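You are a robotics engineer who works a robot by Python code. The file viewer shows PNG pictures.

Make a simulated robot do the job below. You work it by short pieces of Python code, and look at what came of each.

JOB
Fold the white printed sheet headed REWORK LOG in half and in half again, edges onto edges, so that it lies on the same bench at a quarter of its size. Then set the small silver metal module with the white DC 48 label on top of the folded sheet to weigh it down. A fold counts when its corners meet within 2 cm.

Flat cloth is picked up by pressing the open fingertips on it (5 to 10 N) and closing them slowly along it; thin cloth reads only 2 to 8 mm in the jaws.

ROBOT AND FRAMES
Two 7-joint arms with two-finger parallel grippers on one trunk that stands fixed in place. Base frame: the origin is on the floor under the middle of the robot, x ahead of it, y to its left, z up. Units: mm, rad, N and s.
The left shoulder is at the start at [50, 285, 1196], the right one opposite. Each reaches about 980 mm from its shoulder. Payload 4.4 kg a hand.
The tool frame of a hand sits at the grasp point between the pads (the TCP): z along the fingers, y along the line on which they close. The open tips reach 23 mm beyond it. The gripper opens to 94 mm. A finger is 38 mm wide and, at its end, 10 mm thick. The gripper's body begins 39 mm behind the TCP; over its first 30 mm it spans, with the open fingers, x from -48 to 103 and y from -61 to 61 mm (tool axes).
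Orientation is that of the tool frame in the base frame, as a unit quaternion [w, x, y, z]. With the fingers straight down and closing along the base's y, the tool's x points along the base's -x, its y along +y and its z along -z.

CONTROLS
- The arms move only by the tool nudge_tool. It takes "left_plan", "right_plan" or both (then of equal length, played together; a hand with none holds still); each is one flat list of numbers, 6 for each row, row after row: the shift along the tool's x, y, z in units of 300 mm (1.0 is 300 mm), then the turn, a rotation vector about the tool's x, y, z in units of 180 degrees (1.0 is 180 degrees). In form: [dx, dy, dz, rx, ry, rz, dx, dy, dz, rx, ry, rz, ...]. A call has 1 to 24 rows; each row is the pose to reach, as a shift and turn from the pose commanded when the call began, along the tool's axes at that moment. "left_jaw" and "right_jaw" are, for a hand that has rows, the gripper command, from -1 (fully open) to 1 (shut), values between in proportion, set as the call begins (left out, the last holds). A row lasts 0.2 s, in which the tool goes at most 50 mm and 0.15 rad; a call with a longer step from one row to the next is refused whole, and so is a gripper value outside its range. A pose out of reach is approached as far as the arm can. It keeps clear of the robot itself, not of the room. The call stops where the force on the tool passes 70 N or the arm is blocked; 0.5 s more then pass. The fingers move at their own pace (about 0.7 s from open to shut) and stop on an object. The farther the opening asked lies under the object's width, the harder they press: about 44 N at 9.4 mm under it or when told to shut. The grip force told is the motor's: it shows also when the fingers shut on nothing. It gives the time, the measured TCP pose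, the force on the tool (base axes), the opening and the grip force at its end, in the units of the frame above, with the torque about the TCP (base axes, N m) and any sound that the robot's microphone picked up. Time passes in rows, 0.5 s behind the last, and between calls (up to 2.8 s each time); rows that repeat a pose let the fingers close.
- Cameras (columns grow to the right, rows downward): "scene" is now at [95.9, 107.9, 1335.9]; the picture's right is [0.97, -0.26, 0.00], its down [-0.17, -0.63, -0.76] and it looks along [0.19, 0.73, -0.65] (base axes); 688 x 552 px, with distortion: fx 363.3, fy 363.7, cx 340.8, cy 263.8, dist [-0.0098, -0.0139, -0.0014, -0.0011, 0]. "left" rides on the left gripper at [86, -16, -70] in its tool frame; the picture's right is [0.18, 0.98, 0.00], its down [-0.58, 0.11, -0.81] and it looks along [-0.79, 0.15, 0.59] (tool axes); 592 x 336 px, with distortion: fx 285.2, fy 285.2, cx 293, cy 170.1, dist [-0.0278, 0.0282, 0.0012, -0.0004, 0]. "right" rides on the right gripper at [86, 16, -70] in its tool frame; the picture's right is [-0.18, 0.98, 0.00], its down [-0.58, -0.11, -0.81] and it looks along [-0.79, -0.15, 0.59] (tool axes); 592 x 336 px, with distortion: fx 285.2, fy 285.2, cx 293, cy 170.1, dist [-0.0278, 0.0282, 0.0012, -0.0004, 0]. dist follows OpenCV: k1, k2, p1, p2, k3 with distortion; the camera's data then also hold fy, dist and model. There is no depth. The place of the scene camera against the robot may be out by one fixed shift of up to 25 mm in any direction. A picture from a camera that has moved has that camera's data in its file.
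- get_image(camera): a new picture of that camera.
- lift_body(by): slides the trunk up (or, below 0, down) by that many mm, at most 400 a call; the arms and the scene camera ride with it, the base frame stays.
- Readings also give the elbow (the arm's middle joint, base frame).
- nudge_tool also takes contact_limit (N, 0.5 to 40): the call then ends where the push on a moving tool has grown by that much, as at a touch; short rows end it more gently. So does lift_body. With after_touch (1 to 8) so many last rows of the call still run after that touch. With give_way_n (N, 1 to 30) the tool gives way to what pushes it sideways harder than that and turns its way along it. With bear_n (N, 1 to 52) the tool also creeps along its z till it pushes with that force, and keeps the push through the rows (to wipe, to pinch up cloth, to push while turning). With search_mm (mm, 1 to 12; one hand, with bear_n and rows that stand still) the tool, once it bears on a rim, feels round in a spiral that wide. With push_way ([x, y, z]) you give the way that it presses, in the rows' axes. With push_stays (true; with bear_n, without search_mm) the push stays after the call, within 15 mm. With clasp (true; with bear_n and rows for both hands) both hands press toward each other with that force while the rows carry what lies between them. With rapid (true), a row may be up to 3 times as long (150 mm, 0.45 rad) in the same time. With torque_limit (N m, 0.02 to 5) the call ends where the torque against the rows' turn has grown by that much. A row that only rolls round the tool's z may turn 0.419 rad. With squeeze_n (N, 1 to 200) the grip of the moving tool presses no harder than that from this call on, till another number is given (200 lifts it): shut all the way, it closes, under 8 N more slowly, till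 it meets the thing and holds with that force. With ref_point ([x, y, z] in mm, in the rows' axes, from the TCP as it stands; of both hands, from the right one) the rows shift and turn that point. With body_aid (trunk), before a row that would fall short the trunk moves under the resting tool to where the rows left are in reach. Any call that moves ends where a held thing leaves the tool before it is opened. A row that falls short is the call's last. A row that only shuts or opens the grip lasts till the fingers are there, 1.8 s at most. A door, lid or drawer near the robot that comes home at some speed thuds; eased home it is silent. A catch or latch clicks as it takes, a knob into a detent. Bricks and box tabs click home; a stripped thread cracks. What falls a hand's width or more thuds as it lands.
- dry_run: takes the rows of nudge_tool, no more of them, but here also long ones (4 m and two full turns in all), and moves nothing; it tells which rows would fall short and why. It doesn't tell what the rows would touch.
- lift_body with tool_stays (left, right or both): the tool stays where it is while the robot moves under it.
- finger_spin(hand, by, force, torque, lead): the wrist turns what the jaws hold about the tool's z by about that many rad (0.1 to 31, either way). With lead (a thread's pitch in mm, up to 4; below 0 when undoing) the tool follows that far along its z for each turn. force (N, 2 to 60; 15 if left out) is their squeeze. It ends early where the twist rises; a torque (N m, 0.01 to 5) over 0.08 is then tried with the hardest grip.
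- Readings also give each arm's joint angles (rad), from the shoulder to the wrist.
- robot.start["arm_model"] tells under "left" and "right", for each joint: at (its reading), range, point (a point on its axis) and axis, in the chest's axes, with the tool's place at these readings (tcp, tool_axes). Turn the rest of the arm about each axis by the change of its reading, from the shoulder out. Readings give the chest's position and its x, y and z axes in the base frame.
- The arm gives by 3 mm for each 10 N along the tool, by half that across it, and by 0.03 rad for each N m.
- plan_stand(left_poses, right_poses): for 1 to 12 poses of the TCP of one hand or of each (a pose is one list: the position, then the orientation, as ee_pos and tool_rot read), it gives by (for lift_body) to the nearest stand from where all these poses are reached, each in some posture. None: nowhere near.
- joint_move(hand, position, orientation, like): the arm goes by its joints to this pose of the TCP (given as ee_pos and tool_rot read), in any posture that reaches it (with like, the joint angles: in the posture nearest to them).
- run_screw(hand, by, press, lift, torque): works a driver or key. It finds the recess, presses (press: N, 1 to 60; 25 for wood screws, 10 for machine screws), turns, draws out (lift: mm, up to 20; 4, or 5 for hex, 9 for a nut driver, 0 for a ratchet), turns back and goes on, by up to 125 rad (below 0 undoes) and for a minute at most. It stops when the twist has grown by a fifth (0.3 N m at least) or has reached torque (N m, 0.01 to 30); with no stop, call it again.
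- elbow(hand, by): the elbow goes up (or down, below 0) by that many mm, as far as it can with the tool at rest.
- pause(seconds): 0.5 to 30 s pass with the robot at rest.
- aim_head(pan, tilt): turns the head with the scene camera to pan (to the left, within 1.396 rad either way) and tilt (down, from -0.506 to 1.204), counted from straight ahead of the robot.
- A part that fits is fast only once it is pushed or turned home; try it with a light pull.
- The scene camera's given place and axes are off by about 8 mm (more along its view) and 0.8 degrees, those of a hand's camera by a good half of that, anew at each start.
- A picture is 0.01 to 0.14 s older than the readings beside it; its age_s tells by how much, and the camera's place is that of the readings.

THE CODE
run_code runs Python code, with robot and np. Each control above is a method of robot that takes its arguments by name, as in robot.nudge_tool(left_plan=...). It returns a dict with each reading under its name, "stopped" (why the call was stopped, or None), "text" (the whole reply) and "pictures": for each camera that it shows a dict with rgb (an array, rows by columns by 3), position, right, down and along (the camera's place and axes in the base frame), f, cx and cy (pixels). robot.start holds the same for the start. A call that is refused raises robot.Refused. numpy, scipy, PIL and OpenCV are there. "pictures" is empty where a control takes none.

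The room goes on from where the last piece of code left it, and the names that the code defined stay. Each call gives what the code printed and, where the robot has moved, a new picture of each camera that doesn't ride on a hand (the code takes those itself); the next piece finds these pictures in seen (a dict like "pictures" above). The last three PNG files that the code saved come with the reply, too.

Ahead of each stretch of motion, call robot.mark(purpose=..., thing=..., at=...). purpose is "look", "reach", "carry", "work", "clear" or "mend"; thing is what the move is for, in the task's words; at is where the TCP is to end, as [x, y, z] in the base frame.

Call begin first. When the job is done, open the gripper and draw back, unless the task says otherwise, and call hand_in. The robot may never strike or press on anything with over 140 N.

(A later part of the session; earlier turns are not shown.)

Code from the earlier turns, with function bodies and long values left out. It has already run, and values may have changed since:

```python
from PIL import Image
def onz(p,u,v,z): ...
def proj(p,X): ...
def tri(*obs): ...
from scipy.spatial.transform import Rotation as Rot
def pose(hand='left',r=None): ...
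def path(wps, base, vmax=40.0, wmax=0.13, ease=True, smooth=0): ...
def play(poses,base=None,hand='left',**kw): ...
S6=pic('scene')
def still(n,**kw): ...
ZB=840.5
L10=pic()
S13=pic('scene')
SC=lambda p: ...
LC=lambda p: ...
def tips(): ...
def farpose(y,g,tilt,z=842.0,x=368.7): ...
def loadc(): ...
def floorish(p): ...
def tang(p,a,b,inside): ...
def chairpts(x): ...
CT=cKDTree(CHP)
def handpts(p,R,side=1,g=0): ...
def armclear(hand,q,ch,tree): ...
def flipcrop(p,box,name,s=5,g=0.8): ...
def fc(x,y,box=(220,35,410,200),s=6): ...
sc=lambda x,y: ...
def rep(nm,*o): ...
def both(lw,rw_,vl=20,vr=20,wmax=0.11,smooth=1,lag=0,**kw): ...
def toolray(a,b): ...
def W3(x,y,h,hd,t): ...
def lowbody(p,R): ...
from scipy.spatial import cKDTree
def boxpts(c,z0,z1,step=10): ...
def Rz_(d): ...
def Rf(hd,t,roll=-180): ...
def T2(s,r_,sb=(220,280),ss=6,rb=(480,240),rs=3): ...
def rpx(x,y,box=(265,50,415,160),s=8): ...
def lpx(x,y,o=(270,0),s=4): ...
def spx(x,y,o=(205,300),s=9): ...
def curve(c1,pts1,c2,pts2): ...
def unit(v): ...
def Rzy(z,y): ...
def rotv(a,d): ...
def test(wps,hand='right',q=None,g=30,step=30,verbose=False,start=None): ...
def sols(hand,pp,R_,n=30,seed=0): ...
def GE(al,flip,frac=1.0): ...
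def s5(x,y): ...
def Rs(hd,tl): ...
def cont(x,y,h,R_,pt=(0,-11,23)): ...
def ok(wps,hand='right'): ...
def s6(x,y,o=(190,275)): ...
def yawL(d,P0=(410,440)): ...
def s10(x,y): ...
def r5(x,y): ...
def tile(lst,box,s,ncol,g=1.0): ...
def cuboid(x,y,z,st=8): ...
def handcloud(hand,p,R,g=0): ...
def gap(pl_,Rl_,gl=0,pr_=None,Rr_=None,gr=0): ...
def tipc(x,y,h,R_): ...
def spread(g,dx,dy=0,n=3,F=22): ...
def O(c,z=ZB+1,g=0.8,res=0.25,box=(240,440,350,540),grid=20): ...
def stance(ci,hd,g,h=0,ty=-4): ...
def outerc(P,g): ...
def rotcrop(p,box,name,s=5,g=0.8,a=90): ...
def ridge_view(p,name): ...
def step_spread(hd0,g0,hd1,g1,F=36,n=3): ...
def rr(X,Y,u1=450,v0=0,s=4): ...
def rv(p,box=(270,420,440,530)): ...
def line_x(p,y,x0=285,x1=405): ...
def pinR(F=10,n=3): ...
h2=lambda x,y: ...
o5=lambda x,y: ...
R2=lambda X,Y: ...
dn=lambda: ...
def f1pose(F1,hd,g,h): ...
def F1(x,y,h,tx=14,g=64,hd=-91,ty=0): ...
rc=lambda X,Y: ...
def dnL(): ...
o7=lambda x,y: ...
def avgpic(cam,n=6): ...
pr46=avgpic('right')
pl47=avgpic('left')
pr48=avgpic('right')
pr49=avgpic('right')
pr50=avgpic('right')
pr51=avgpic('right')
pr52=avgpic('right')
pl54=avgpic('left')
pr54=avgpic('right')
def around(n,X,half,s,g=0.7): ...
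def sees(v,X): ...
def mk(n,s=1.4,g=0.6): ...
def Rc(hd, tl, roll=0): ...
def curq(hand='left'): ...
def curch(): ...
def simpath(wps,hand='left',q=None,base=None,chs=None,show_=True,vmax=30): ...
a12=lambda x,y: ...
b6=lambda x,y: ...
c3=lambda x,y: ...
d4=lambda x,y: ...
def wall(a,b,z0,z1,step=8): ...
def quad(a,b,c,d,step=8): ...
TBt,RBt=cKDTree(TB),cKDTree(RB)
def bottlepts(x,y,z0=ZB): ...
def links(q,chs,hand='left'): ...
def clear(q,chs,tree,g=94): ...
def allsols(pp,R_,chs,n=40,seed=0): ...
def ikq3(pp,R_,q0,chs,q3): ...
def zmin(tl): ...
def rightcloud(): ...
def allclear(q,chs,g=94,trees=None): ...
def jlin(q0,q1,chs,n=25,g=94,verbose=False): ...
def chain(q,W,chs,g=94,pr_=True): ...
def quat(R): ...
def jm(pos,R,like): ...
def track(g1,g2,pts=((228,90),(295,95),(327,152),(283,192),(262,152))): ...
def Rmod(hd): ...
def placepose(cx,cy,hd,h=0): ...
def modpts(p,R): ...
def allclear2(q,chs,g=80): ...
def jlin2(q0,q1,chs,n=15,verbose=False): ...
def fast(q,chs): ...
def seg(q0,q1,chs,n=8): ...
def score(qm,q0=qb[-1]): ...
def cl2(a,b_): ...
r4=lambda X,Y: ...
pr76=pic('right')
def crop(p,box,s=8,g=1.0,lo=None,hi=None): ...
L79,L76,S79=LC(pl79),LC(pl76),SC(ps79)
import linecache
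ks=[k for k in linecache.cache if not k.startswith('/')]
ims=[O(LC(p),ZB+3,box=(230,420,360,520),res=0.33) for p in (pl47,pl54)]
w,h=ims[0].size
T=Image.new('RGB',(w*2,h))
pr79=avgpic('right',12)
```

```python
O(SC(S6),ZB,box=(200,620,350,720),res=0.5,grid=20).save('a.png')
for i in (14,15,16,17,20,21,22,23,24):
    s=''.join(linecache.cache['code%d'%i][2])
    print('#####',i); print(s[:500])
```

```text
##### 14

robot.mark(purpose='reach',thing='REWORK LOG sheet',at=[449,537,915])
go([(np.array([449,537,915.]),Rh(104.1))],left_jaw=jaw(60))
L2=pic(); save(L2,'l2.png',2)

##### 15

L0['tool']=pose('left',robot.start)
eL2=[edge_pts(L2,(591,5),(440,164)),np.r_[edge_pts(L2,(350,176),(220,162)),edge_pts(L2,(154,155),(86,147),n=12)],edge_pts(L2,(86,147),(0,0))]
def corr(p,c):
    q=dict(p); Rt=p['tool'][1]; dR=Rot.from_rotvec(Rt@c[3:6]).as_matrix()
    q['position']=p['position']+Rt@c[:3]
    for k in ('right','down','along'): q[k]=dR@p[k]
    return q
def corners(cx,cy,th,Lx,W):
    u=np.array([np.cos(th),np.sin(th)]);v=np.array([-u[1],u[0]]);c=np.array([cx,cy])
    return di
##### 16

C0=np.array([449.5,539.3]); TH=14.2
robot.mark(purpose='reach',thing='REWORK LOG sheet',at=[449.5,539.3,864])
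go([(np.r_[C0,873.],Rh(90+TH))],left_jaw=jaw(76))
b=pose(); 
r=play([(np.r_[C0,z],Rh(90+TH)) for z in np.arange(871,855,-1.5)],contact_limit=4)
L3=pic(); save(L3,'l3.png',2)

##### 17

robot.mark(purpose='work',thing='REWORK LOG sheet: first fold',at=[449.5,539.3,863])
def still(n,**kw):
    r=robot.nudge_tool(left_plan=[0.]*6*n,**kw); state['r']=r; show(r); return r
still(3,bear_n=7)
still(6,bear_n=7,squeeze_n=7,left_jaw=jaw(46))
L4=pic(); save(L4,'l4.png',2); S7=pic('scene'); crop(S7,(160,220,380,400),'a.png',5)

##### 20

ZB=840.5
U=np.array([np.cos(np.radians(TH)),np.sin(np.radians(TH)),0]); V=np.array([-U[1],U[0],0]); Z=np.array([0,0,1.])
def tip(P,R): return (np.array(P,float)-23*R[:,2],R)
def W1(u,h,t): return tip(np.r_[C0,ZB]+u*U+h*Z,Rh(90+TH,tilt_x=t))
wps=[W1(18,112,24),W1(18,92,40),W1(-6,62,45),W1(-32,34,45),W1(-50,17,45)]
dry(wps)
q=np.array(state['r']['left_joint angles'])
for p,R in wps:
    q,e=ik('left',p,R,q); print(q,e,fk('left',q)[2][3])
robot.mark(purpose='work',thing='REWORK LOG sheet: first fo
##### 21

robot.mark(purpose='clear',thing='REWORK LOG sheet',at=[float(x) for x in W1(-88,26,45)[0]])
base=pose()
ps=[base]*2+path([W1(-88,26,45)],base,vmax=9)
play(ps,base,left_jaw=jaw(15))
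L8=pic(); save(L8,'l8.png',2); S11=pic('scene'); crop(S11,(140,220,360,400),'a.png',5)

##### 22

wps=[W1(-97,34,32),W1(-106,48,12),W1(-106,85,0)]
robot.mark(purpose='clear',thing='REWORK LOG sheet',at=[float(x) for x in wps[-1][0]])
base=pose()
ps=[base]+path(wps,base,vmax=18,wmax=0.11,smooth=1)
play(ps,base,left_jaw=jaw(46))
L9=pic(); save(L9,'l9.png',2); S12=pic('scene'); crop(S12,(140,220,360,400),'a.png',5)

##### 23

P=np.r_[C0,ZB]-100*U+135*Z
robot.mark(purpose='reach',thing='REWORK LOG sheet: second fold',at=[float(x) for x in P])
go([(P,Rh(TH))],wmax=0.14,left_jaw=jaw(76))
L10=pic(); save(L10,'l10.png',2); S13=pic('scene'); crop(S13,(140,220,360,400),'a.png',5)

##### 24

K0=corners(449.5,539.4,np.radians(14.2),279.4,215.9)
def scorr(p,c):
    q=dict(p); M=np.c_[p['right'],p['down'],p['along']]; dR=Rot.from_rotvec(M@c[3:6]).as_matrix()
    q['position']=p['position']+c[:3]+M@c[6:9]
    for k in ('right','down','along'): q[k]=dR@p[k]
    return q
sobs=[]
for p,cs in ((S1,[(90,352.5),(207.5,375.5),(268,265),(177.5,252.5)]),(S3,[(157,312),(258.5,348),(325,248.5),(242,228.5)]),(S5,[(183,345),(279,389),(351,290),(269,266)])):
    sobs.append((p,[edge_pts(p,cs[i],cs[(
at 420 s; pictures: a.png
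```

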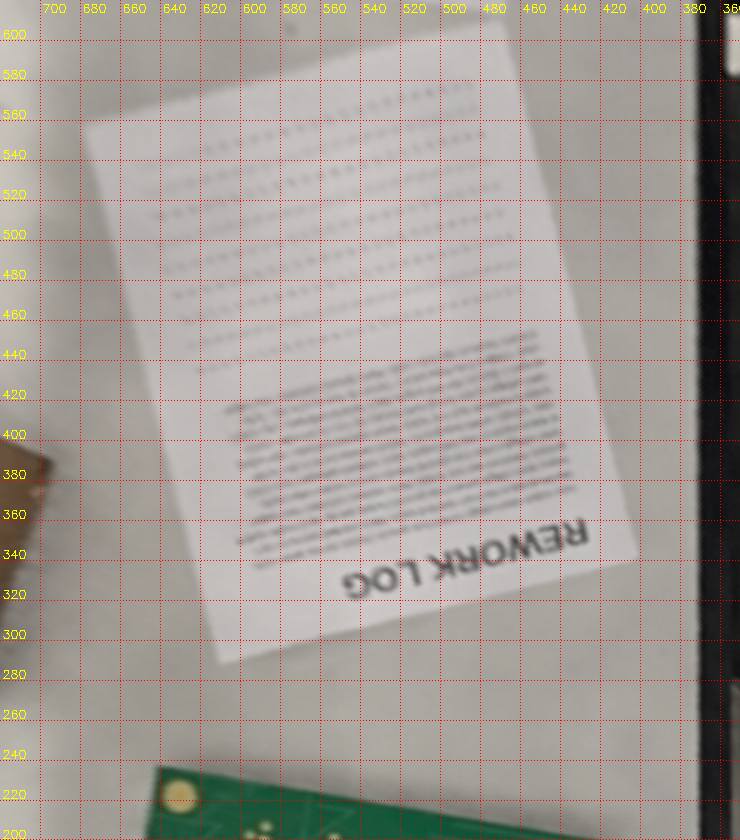

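```python
O(LC(L10),ZB+1,box=(260,520,370,680),res=0.33,grid=20).save('a.png')
O(SC(S13),ZB+1,box=(260,520,370,680),res=0.33,grid=20).save('b.png')
ims=[rotcrop(p,(120,0,400,210),'tmp.png',3,1.0) or Image.open('tmp.png').copy() for p in (pr46,pr54)]
w,h=ims[0].size; T=Image.new('RGB',(w*2,h))
for i,im in enumerate(ims): T.paste(im,(i*w,0))
T.save('c.png')
```

```text
at 420 s; pictures: b.png, tmp.png, c.png
```

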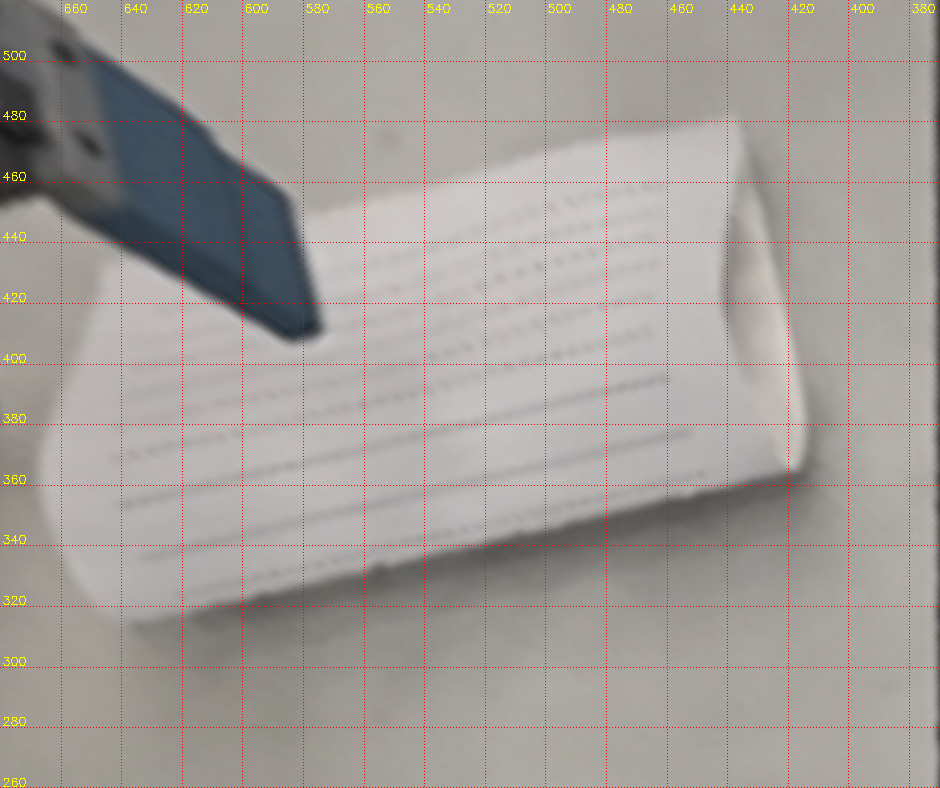

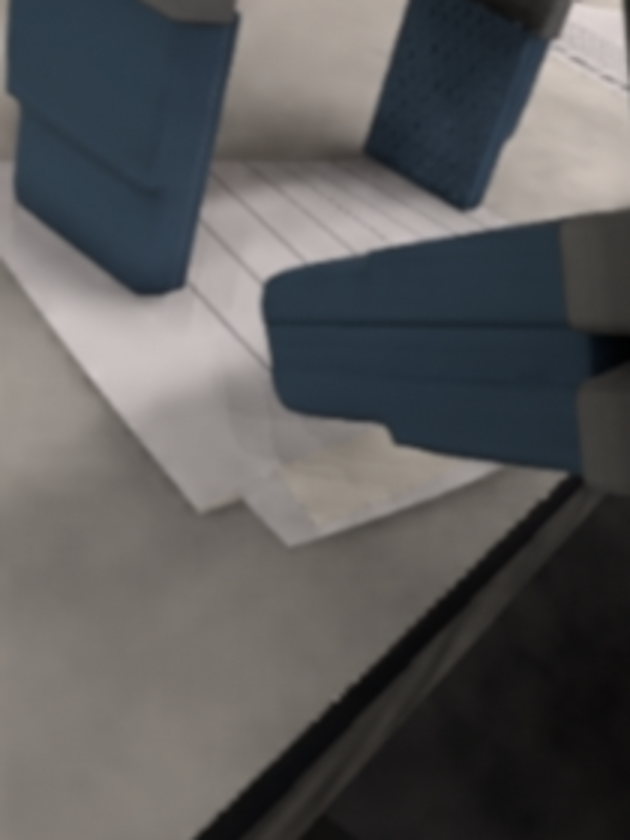

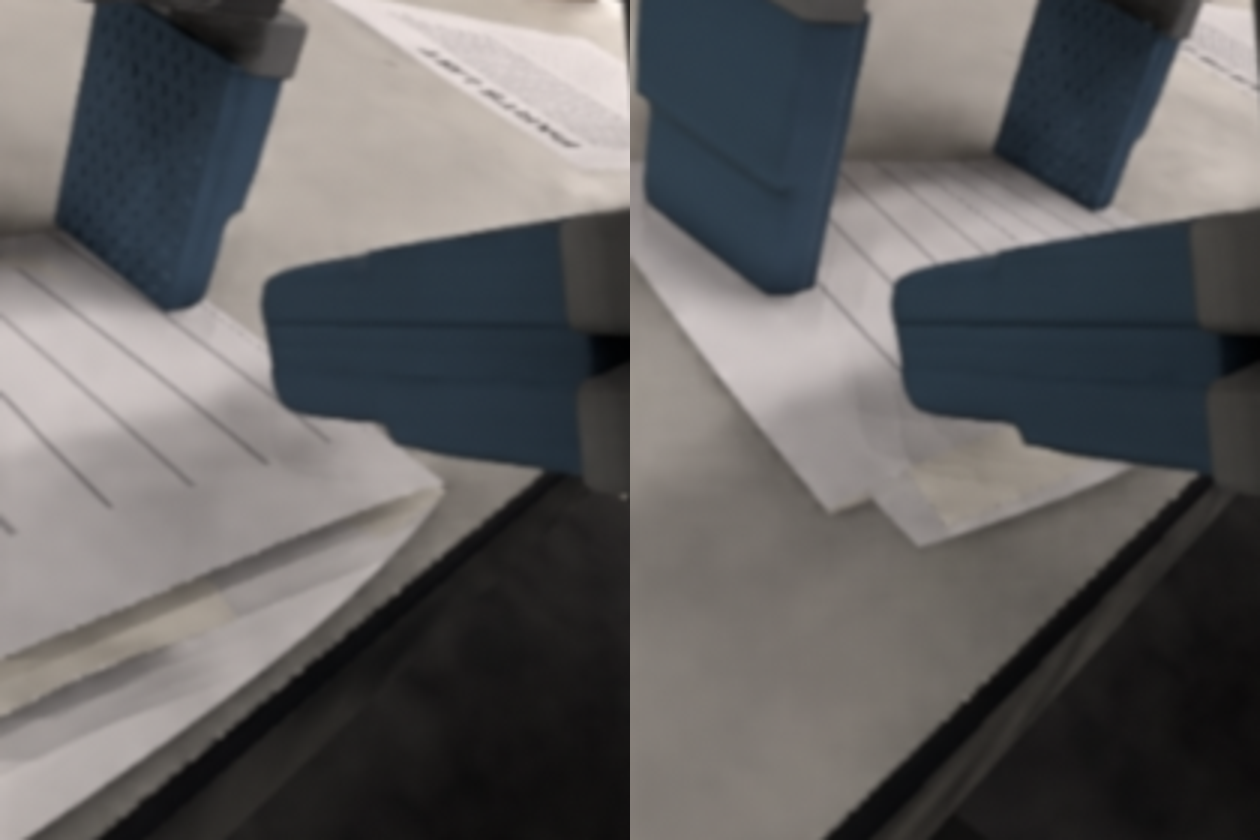

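```python
# module box in the base frame from its top corners in the left picture
zt=ZB+32.5
top=[onz(L79,*h2(x,y),zt) for x,y in ((568,170),(418,232),(693,412))]
print(np.round(top,1))
m0=top[0]; mu=top[1]-top[0]; mv=top[2]-top[0]; print(np.linalg.norm(mu),np.linalg.norm(mv),np.degrees(np.arctan2(mu[1],mu[0])))
uu=mu/np.linalg.norm(mu); vv=mv/np.linalg.norm(mv)
MODC=np.array([m0+a*uu+b*vv-[0,0,c] for a in np.linspace(0,np.linalg.norm(mu),12) for b in np.linspace(0,np.linalg.norm(mv),18) for c in np.linspace(0,30,7)]+
              [m0+a*uu+b*vv-[0,0,c] for a in np.linalg.norm(mu)+np.array([4,9]) for b in np.linspace(14,66,12) for c in (12,20,28)])
MODt=cKDTree(MODC)
RLs=Rc(-93,42); EL=(-19,0,23)
RRp=Rs(92,57)
WR=[cont(338,391,20,RRp),cont(338,394.5,7,RRp),cont(338,394.5,1.5,RRp)]
WL=[(np.array([372,463,918.]),Rc(-96,54)),cont(393,447,26,RLs,EL),cont(393,447,12,RLs,EL),cont(393,447,2,RLs,EL),cont(402,451,2,RLs,EL)]
print(np.round([w[0] for w in WL],1),np.round([w[0] for w in WR],1))
outR=simpath(WR,'right',show_=False)
for p,R,q,e,pts in outR:
    C,rad,_,_,_=links(q,curch(),'right'); H=handcloud('right',p,R,0)
    print('R',p.round(),round(e,1),'elbow',pts[3].round(),'chair',round(min((CT.query(C)[0]-rad).min(),CT.query(H)[0].min())),'mod',round(MODt.query(H)[0].min(),1))
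RH=cKDTree(handcloud('right',*WR[-1],0))
for p,R,q,e,pts in simpath(WL,'left',show_=False):
    H=handcloud('left',p,R,0)
    print('L',p.round(),round(e,1),'elbow',pts[3].round(),np.round(q,2).tolist(),{k:round(v) for k,v in allclear(q,curch(),0,dict(tall=TBt,right=RH,mod=MODt)).items()})
ok(WL,'left'); ok(WR,'right')
```

```text
[[324.1 414.5 873. ]
 [367.4 433.3 873. ]
 [294.4 487.9 873. ]]
47.20785944421854 79.25523911866897 23.556498527028587
[[372.  463.  918. ]
 [393.1 448.3 896.3]
 [393.1 448.3 882.3]
 [393.1 448.3 872.3]
 [402.1 452.3 872.3]] [[338.5 377.7 882.3]
 [338.5 381.2 869.3]
 [338.5 381.2 863.8]]
R [351. 358. 896.] 0.0 elbow [ 418. -171. 1016.] chair 54 mod 37.8
R [340. 375. 884.] 0.0 elbow [ 416. -152. 1024.] chair 57 mod 17.4
R [338. 381. 864.] 0.0 elbow [ 410. -144. 1018.] chair 53 mod 9.5
L [347. 467. 920.] 0.0 elbow [  65.  701. 1245.] [0.02, 1.74, -0.66, 1.97, -0.39, 1.1, -2.1] {'tall': 39, 'right': 57, 'mod': 19, 'shelf': 36, 'bench': 51}
L [365. 464. 918.] 0.0 elbow [  67.  702. 1235.] [0.01, 1.72, -0.59, 1.97, -0.49, 1.05, -1.97] {'tall': 45, 'right': 56, 'mod': 17, 'shelf': 46, 'bench': 49}
L [377. 459. 912.] 0.0 elbow [  68.  704. 1222.] [-0.01, 1.69, -0.53, 1.98, -0.63, 1.01, -1.84] {'tall': 58, 'right': 52, 'mod': 12, 'shelf': 60, 'bench': 43}
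L [386. 453. 903.] 0.0 elbow [  68.  705. 1205.] [-0.02, 1.64, -0.48, 2.0, -0.79, 0.98, -1.7] {'tall': 67, 'right': 44, 'mod': 13, 'shelf': 78, 'bench': 33}
L [393. 448. 890.] 0.0 elbow [  68.  705. 1180.] [-0.01, 1.58, -0.46, 2.01, -0.94, 0.98, -1.57] {'tall': 68, 'right': 36, 'mod': 12, 'shelf': 102, 'bench': 20}
L [402. 452. 872.] 0.0 elbow [  69.  704. 1150.] [0.01, 1.51, -0.47, 1.96, -1.0, 1.02, -1.56] {'tall': 59, 'right': 37, 'mod': 14, 'shelf': 123, 'bench': 2}
every row is in reach
every row is in reach
at 420 s; pictures: scene
```

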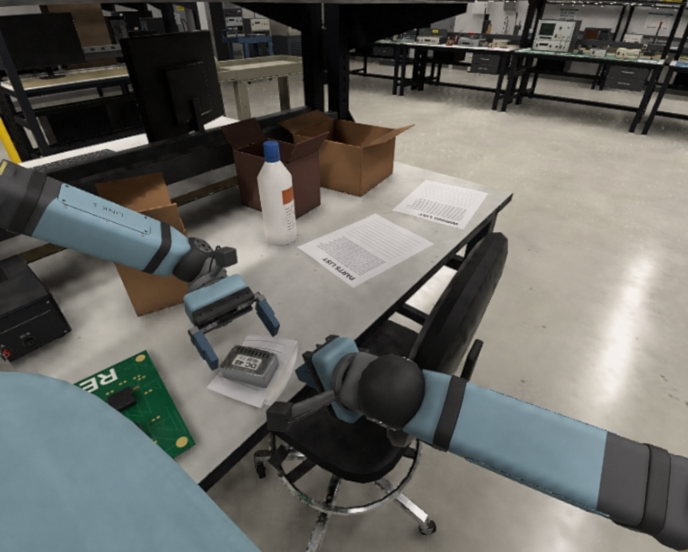

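```python
robot.mark(purpose='mend',thing='folded REWORK LOG sheet, even up the corners',at=[float(v) for v in WL[1][0]])
r=both([(np.array([372,463,920.]),Rc(-96,54)),(np.array([390,451,908.]),Rc(-94,45)),WL[1]],WR[:2],vl=13,vr=12,wmax=0.08,smooth=1,left_jaw=1.0)
pl80=avgpic('left',6); pr80=avgpic('right',8); ps80=avgpic('scene',6)
Image.fromarray(pl80['rgb']).resize((1184,672),Image.LANCZOS).save('a.png')
O(pr80,ZB+2,box=(275,375,360,440),res=0.1,grid=10).save('b.png')
b=pose('right'); print(b[0]+b[1]@np.array([0,-11,23.]),pr80['position']); b=pose('left'); print(b[0]+b[1]@np.array(EL,float))
```

```text
t 422.4 stopped None pos [395.2, 446.9, 897.3] F [0.6, -0.1, 0.7] T [0.0, 0.01, -0.02] open 0.0 grip 23.5 elbow [70.6, 705.0, 1183.9] q [-0.03, 1.59, -0.428, 2.011, -0.935, 0.986, -1.56] chest z 1183.8
  > left joints allow a turn about the tool's z of: [1.396, -5.934]
  > right joints allow a turn about the tool's z of: [1.396, -2.618]
R [337.1, 380.9, 870.6] [-0.4, 0.3, 0.2] 0.0
[336.7 394.2 848.8] [253.6 326.9 920.9]
[395.  445.6 867.5]
at 422 s; pictures: scene, a.png, b.png
```

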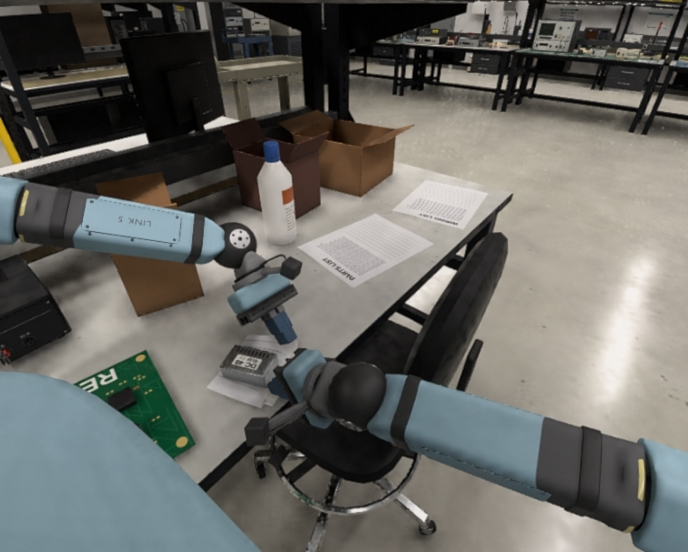

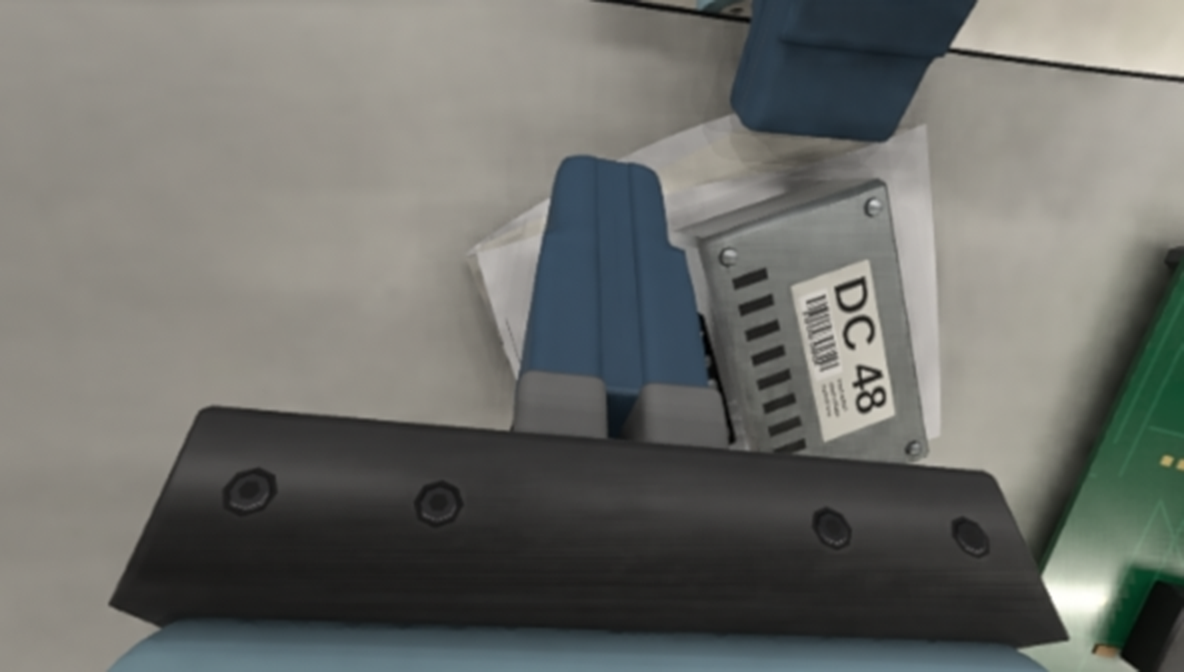

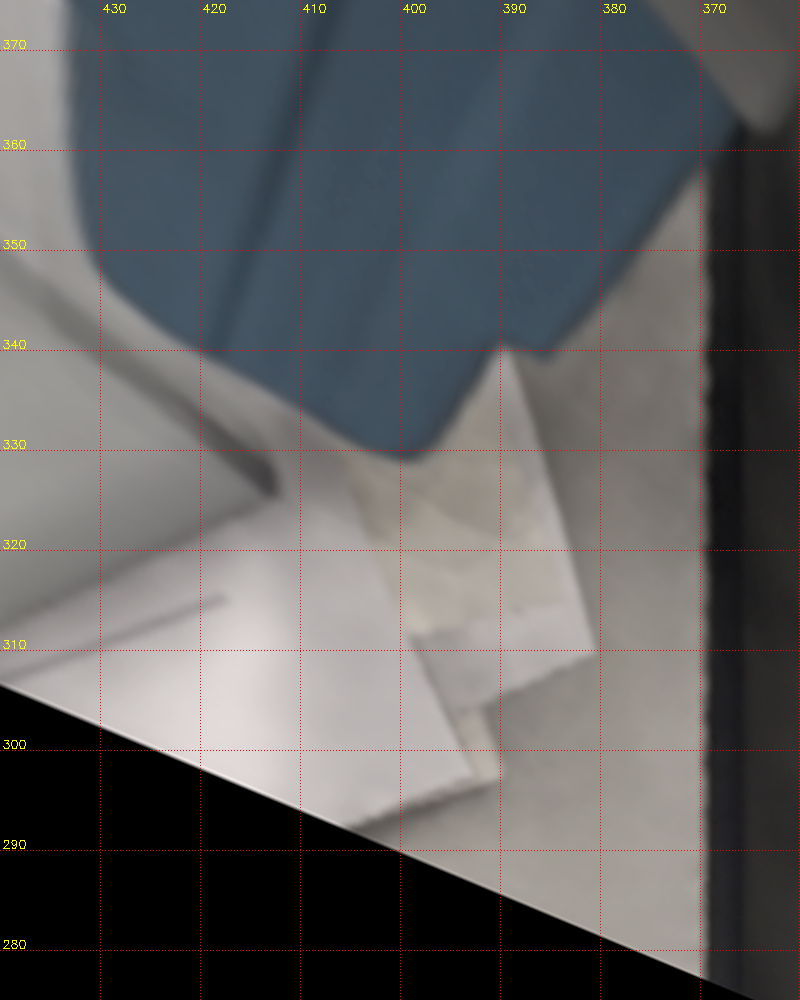

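```python
wl=[cont(395,446,12,RLs,EL),cont(395,446,3,RLs,EL)]
wr=[cont(344,396,6,RRp),cont(344.5,396.5,2,RRp)]
robot.mark(purpose='mend',thing='folded REWORK LOG sheet, even up the corners',at=[float(v) for v in wl[-1][0]])
if ok(wl,'left') and ok(wr,'right'):
    r=both(wl,wr,vl=7,vr=4,smooth=0)
    r=still(3,bear_n=10,push_way=dnL(),push_stays=True)
pl81=avgpic('left',6); pr81=avgpic('right',8)
Image.fromarray(pl81['rgb']).resize((1184,672),Image.LANCZOS).save('a.png')
O(pr81,ZB+2,box=(275,375,360,440),res=0.1,grid=10).save('b.png')
b=pose('right'); print(b[0]+b[1]@np.array([0,-11,23.]),pr81['position']); b=pose('left'); print(b[0]+b[1]@np.array(EL,float))
```

```text
every row is in reach
every row is in reach
t 423.7 stopped None pos [393.9, 448.4, 872.7] F [0.4, -0.5, 1.7] T [-0.01, 0.0, 0.0] open 0.0 grip 24.1 elbow [64.6, 703.5, 1161.8] q [-0.038, 1.539, -0.44, 1.986, -0.991, 0.981, -1.564] chest z 1183.9
  > left joints allow a turn about the tool's z of: [1.396, -4.538]
  > right joints allow a turn about the tool's z of: [1.396, -2.618]
R [346.4, 384.4, 864.6] [-0.3, 0.6, 0.3] 0.0
t 424.5 stopped None pos [393.6, 447.9, 871.9] F [0.0, 0.9, 8.4] T [0.03, -0.03, 0.0] open 0.0 grip 23.5 elbow [68.5, 702.9, 1156.9] q [-0.04, 1.534, -0.442, 1.984, -0.997, 0.981, -1.566] chest z 1184.0
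  > left joints allow a turn about the tool's z of: [1.396, -4.538]
[345.7 397.5 843.1] [262.6 329.  915.5]
[393.7 446.8 842.1]
at 425 s; pictures: scene, a.png, b.png
```

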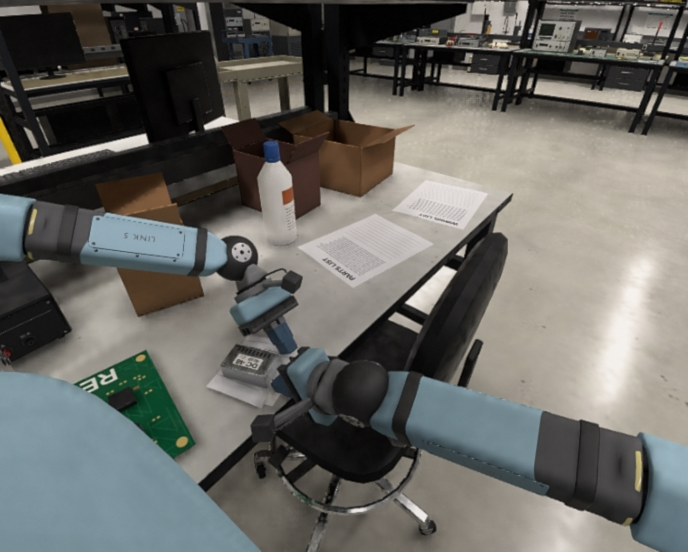

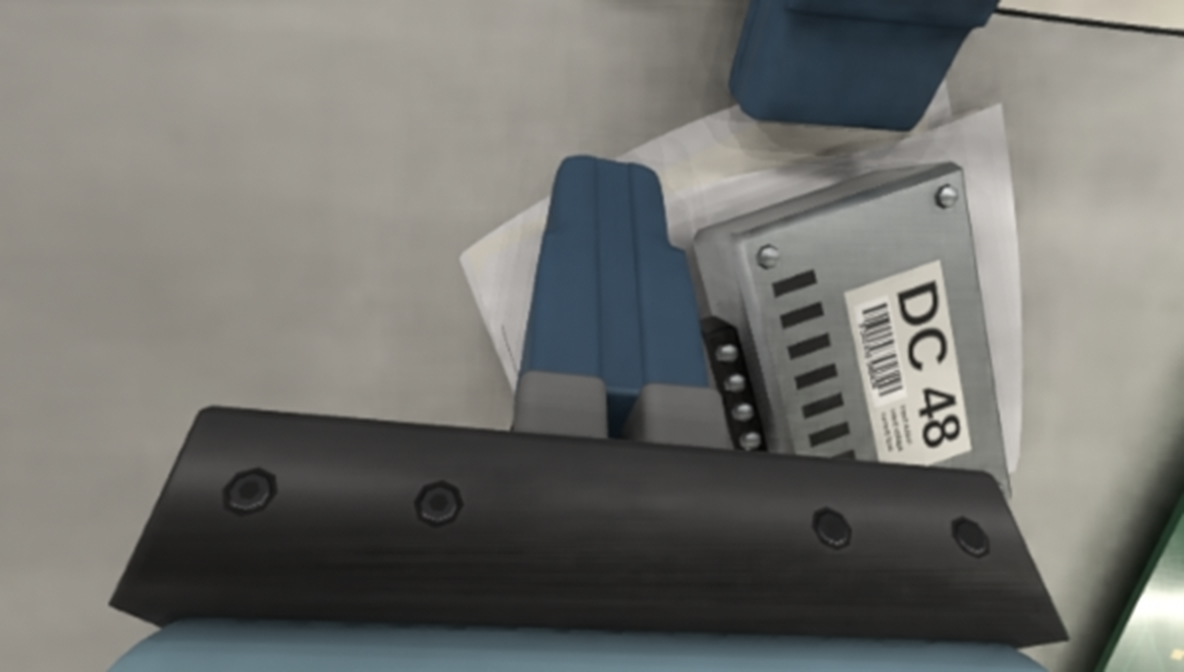

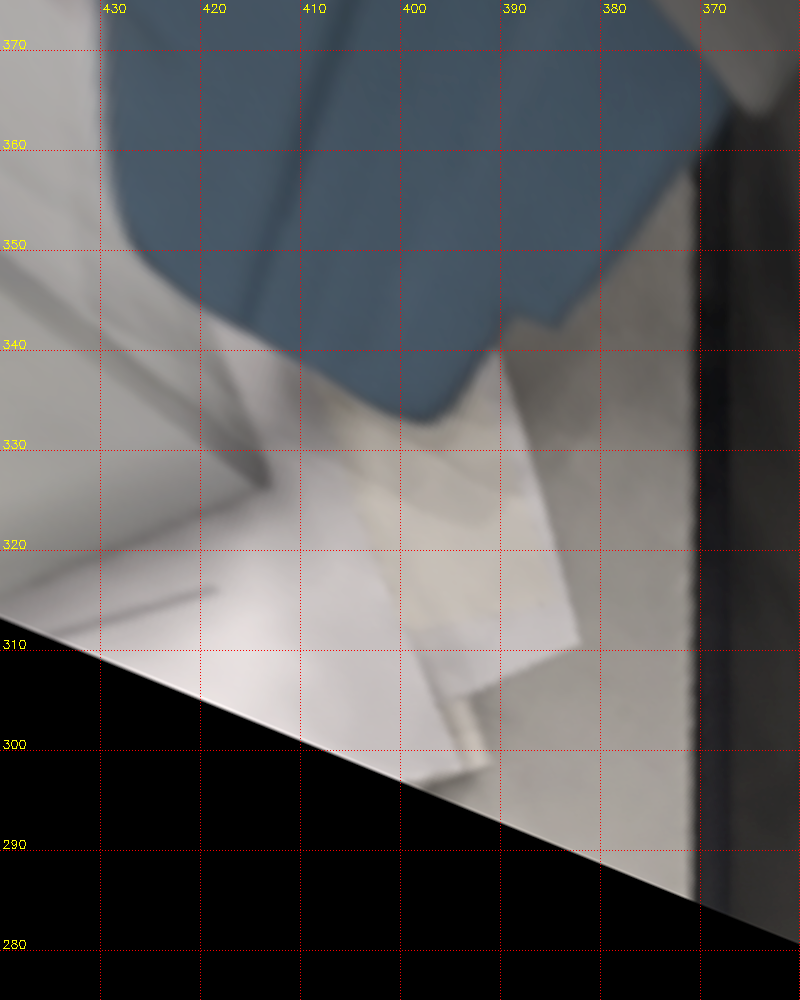

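```python
b=pose('right'); e=(b[0]+[-11,-0.5,0],b[1])
if ok([e]):
    robot.mark(purpose='mend',thing='folded REWORK LOG sheet, even up the corners',at=[float(v) for v in e[0]])
    r=play([b]*4+path([e],b,vmax=2.5),b,'right',bear_n=22,push_way=dn(),push_stays=True); print('L',r['left_force'],r['left_torque'],r['left_ee_pos'])
pl82=avgpic('left',6); pr82=avgpic('right',8)
Image.fromarray(pl82['rgb']).resize((1184,672),Image.LANCZOS).save('a.png')
O(pr82,ZB+2,box=(275,375,360,440),res=0.1,grid=10).save('b.png')
b=pose('right'); print(b[0]+b[1]@np.array([0,-11,23.]),pr82['position'])
```

```text
every row is in reach
t 427.1 stopped None pos [339.1, 383.0, 861.1] F [14.0, 4.7, 22.8] T [0.41, 0.08, -0.33] open 0.0 grip 33.3 elbow [404.9, -147.3, 1009.1] q [1.122, -0.295, -1.785, 1.4, -2.327, 0.445, -1.168] chest z 1184.9
  > right joints allow a turn about the tool's z of: [1.222, -2.618]
L [-6.3, -2.5, 11.2] [-0.09, 0.19, 0.03] [392.4, 446.5, 872.4]
[338.7 396.8 839.7] [254.9 327.6 910.2]
at 427 s; pictures: scene, a.png, b.png
```

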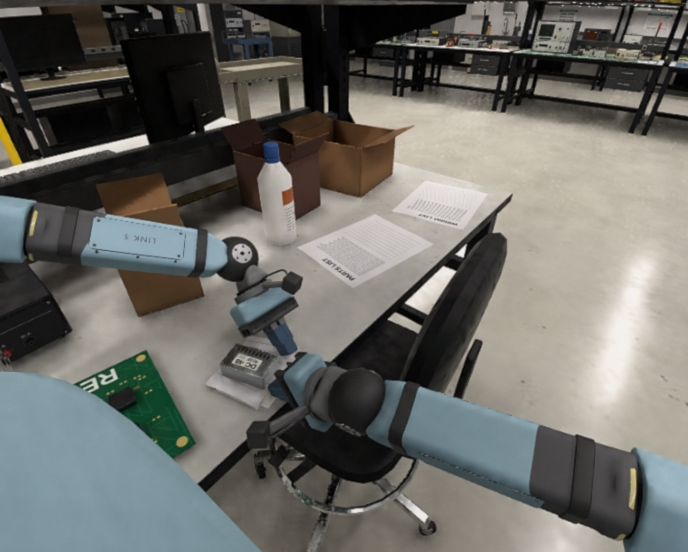

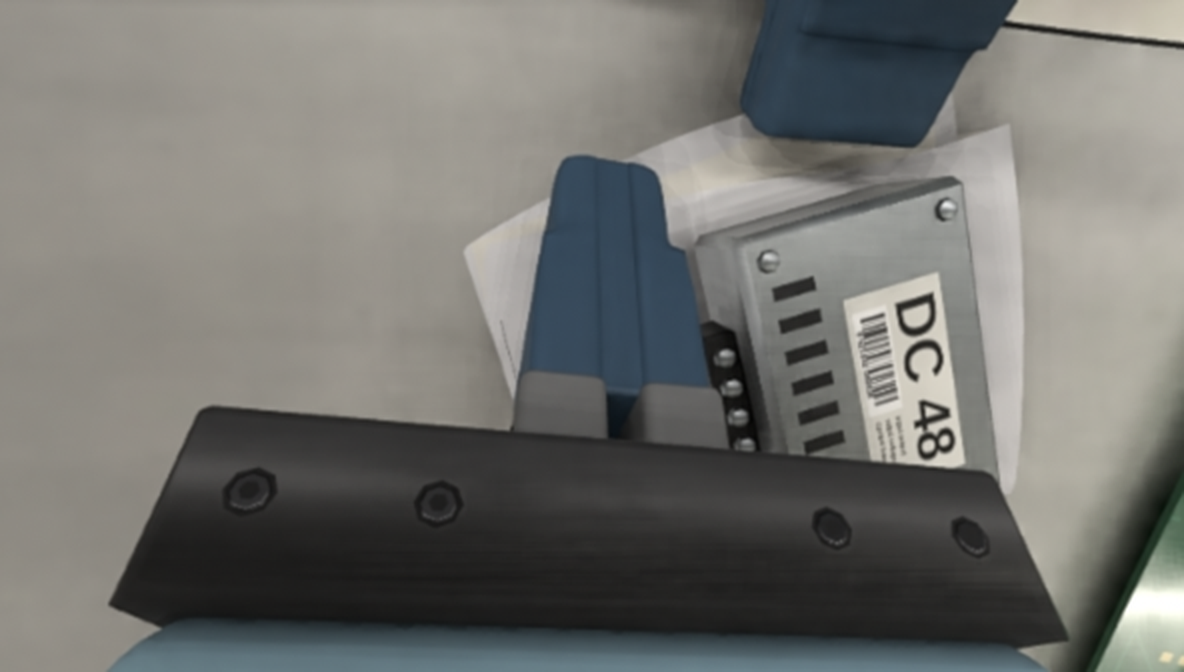

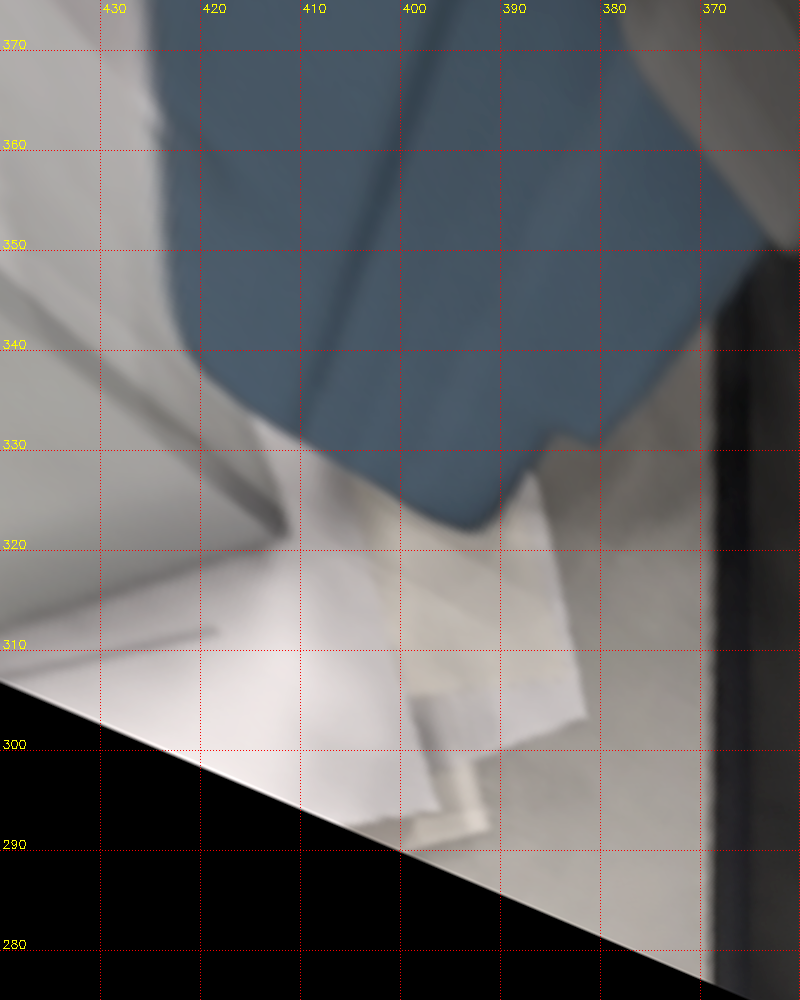

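```python
b=pose('right'); e=(b[0]+[-7,-1.5,0],b[1])
if ok([e]):
    robot.mark(purpose='mend',thing='folded REWORK LOG sheet, even up the corners',at=[float(v) for v in e[0]])
    r=play(path([e],b,vmax=2),b,'right',bear_n=28,push_way=dn(),push_stays=True); print('L',r['left_force'],r['left_torque'],r['left_ee_pos'])
pl83=avgpic('left',6); pr83=avgpic('right',8)
Image.fromarray(pl83['rgb']).resize((1184,672),Image.LANCZOS).save('a.png')
O(pr83,ZB+2,box=(270,370,360,440),res=0.1,grid=10).save('b.png')
b=pose('right'); print(b[0]+b[1]@np.array([0,-11,23.]),pr83['position'])
```

```text
every row is in reach
t 428.4 stopped None pos [332.4, 382.5, 861.6] F [14.8, 6.5, 27.6] T [0.52, 0.12, -0.39] open 0.0 grip 33.9 elbow [404.6, -148.1, 1000.9] q [1.101, -0.291, -1.777, 1.417, -2.363, 0.461, -1.15] chest z 1184.9
  > right joints allow a turn about the tool's z of: [1.222, -2.618]
L [-6.9, -3.6, 10.8] [-0.08, 0.2, -0.02] [392.1, 446.0, 872.4]
[332.1 396.4 840.2] [247.5 327.2 910.7]
at 428 s; pictures: scene, a.png, b.png
```

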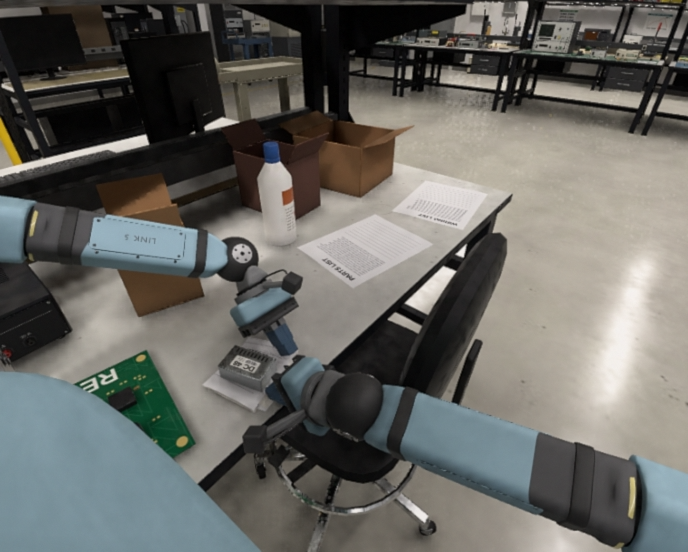

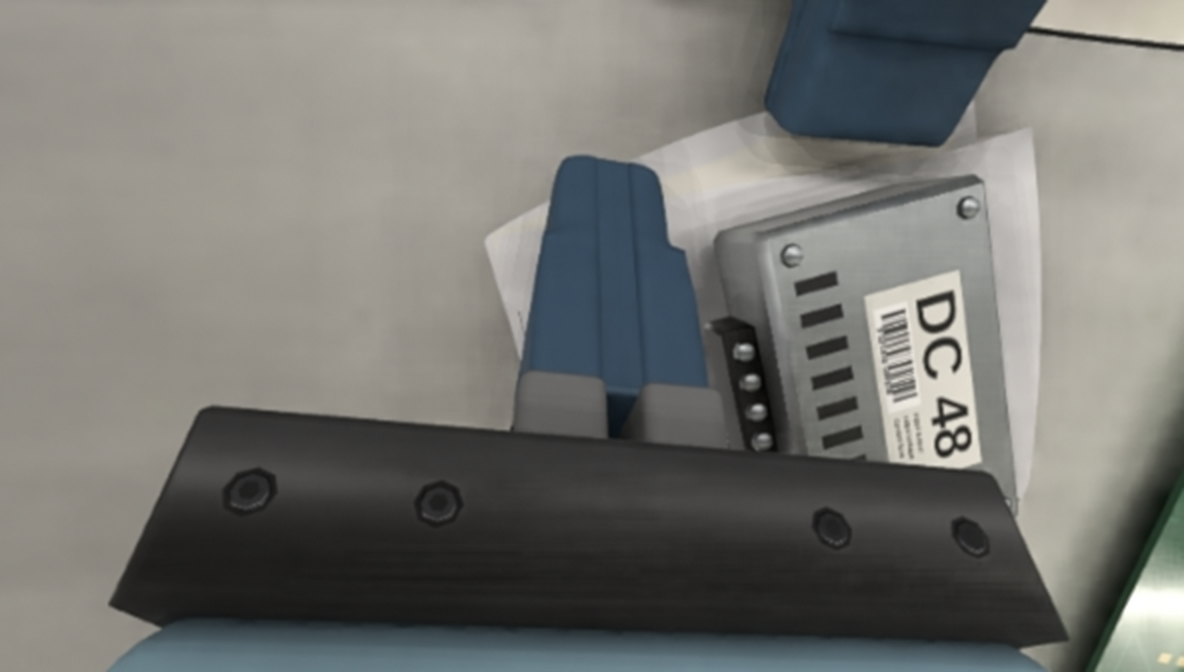

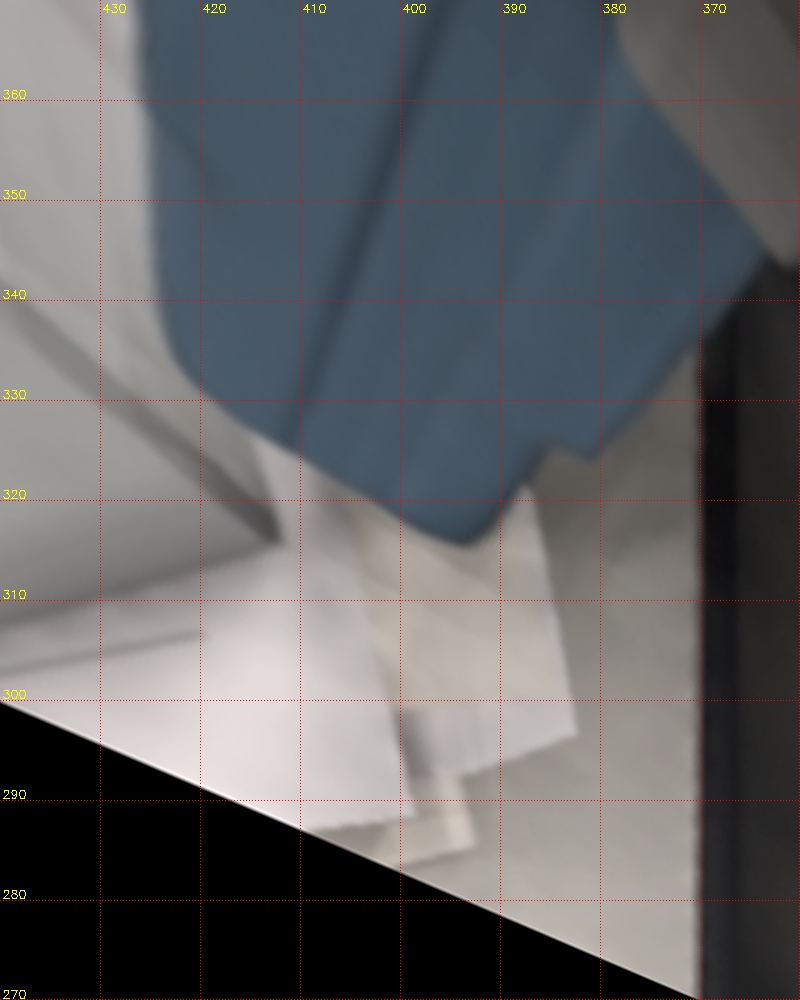

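```python
L83=LC(pl83)
t0=onz(L83,*h2(979,174),zt); t1=onz(L83,*h2(756,239),zt); print(t0,t1,np.linalg.norm(t1-t0))
def setmod(m0,ang):
    global MODC,MODt,MOD0
    uu=np.array([np.cos(ang),np.sin(ang),0]); vv=np.array([-uu[1],uu[0],0]); MOD0=(m0,ang)
    MODC=np.array([m0+a*uu+b*vv-[0,0,c] for a in np.linspace(0,48,17) for b in np.linspace(0,80,27) for c in np.linspace(0,30,11)]+
              [m0+a*uu+b*vv-[0,0,c] for a in 48+np.array([4,9]) for b in np.linspace(14,66,12) for c in (12,20,28)])
    MODt=cKDTree(MODC)
ang=np.arctan2(*(t1-t0)[[1,0]]); print(np.degrees(ang)); setmod(t0,ang)
u_,v_=proj(pr83,[288.3,398.5,842.5])[0]
print('A-top',tri((L83,*h2(1031,127)),(pr83,u_,v_)))
def RL_(hd,tl,roll):
    ax=np.array([np.cos(np.radians(hd)),np.sin(np.radians(hd)),0]); return Rot.from_rotvec(ax*np.radians(roll)).as_matrix()@Rc(hd,tl)
EC=(-18,8,22.5)
for roll in (12,-12):
    R=RL_(-84,33,roll); print(roll,'tool y',R[:,1].round(2).tolist(),'z',R[:,2].round(2).tolist())
RH=cKDTree(rightcloud())
```

```text
[315.9 412.2 873. ] [361.2 428.8 873. ] 48.23221847826988
20.16770944724975
A-top (array([284.6, 395.1, 847.6]), [array([-2.5, -2.7]), array([ 3.2, -5.2])])
12 tool y [-0.97, -0.1, -0.21] z [0.23, -0.52, -0.82]
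-12 tool y [-0.97, -0.1, 0.21] z [-0.12, -0.56, -0.82]
at 428 s; pictures: none, as the robot has not moved
```

```python
RZ=RL_(-84,33,12)
pL,RL=pose('left')
WL=[(pL+[0,1,16],RL),(pL+[-6,-2,44],Rc(-92,39)),(np.array([330,425,916.]),RL_(-87,35,6)),cont(285,409,34,RZ,EC),cont(285,408,9,RZ,EC)]
out=simpath(WL+[cont(283,407,0,RZ,EC)],'left',show_=False,vmax=14)
for p,R,q,e,pts in out:
    print('L',p.round(),round(e,1),'elbow',pts[3].round(),np.round(q,2).tolist(),{k:round(v) for k,v in allclear(q,curch(),0,dict(tall=TBt,right=RH,mod=MODt)).items()})
H=handcloud('left',*cont(283,407,0,RZ,EC),0); print('lowest near PCB',H[H[:,0]<250][:,2].min()-ZB, H[:,0].min())
ok(WL,'left')
```

```text
L [392. 447. 886.] 0.0 elbow [  68.  703. 1177.] [-0.04, 1.57, -0.44, 2.0, -0.95, 0.98, -1.57] {'tall': 69, 'right': 37, 'mod': 17, 'shelf': 106, 'bench': 15}
L [390. 446. 899.] 0.0 elbow [  68.  702. 1197.] [-0.03, 1.62, -0.44, 2.03, -0.93, 0.96, -1.56] {'tall': 77, 'right': 41, 'mod': 16, 'shelf': 86, 'bench': 28}
L [387. 445. 912.] 0.0 elbow [  68.  701. 1217.] [-0.02, 1.67, -0.45, 2.06, -0.92, 0.93, -1.54] {'tall': 87, 'right': 46, 'mod': 22, 'shelf': 66, 'bench': 41}
L [378. 441. 916.] 0.0 elbow [  68.  699. 1242.] [-0.01, 1.73, -0.49, 2.1, -0.9, 0.86, -1.55] {'tall': 98, 'right': 39, 'mod': 17, 'shelf': 41, 'bench': 46}
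L [365. 437. 916.] 0.0 elbow [  66.  695. 1264.] [0.01, 1.79, -0.56, 2.15, -0.88, 0.77, -1.57] {'tall': 109, 'right': 36, 'mod': 13, 'shelf': 18, 'bench': 46}
L [353. 433. 916.] 0.0 elbow [  64.  691. 1283.] [0.02, 1.83, -0.61, 2.2, -0.88, 0.68, -1.58] {'tall': 119, 'right': 32, 'mod': 13, 'shelf': -2, 'bench': 45}
L [340. 428. 916.] 0.0 elbow [  61.  687. 1299.] [0.04, 1.87, -0.67, 2.25, -0.88, 0.6, -1.58] {'tall': 129, 'right': 29, 'mod': 13, 'shelf': -18, 'bench': 45}
L [328. 424. 915.] 0.0 elbow [  59.  683. 1313.] [0.04, 1.91, -0.71, 2.29, -0.89, 0.52, -1.58] {'tall': 141, 'right': 26, 'mod': 12, 'shelf': -33, 'bench': 44}
L [316. 419. 912.] 0.0 elbow [  59.  680. 1323.] [0.04, 1.94, -0.75, 2.33, -0.92, 0.43, -1.58] {'tall': 152, 'right': 23, 'mod': 9, 'shelf': -43, 'bench': 41}
L [304. 414. 909.] 0.0 elbow [  60.  676. 1331.] [0.03, 1.96, -0.79, 2.37, -0.95, 0.35, -1.58] {'tall': 161, 'right': 19, 'mod': 8, 'shelf': -52, 'bench': 37}
L [292. 409. 906.] 0.0 elbow [  64.  673. 1340.] [-0.0, 1.98, -0.81, 2.41, -0.99, 0.26, -1.57] {'tall': 169, 'right': 16, 'mod': 9, 'shelf': -62, 'bench': 34}
L [287. 406. 897.] 0.0 elbow [  73.  673. 1339.] [-0.06, 1.98, -0.8, 2.42, -1.03, 0.2, -1.55] {'tall': 170, 'right': 12, 'mod': 12, 'shelf': -61, 'bench': 25}
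L [287. 406. 883.] 0.0 elbow [  83.  676. 1330.] [-0.13, 1.96, -0.76, 2.4, -1.07, 0.17, -1.53] {'tall': 163, 'right': 10, 'mod': 9, 'shelf': -52, 'bench': 11}
L [285. 404. 870.] 0.0 elbow [  94.  678. 1321.] [-0.21, 1.95, -0.72, 2.39, -1.1, 0.14, -1.51] {'tall': 157, 'right': 12, 'mod': 8, 'shelf': -45, 'bench': -2}
lowest near PCB 36.09255757036499 203.1628707992673
every row is in reach
at 428 s; pictures: scene
```

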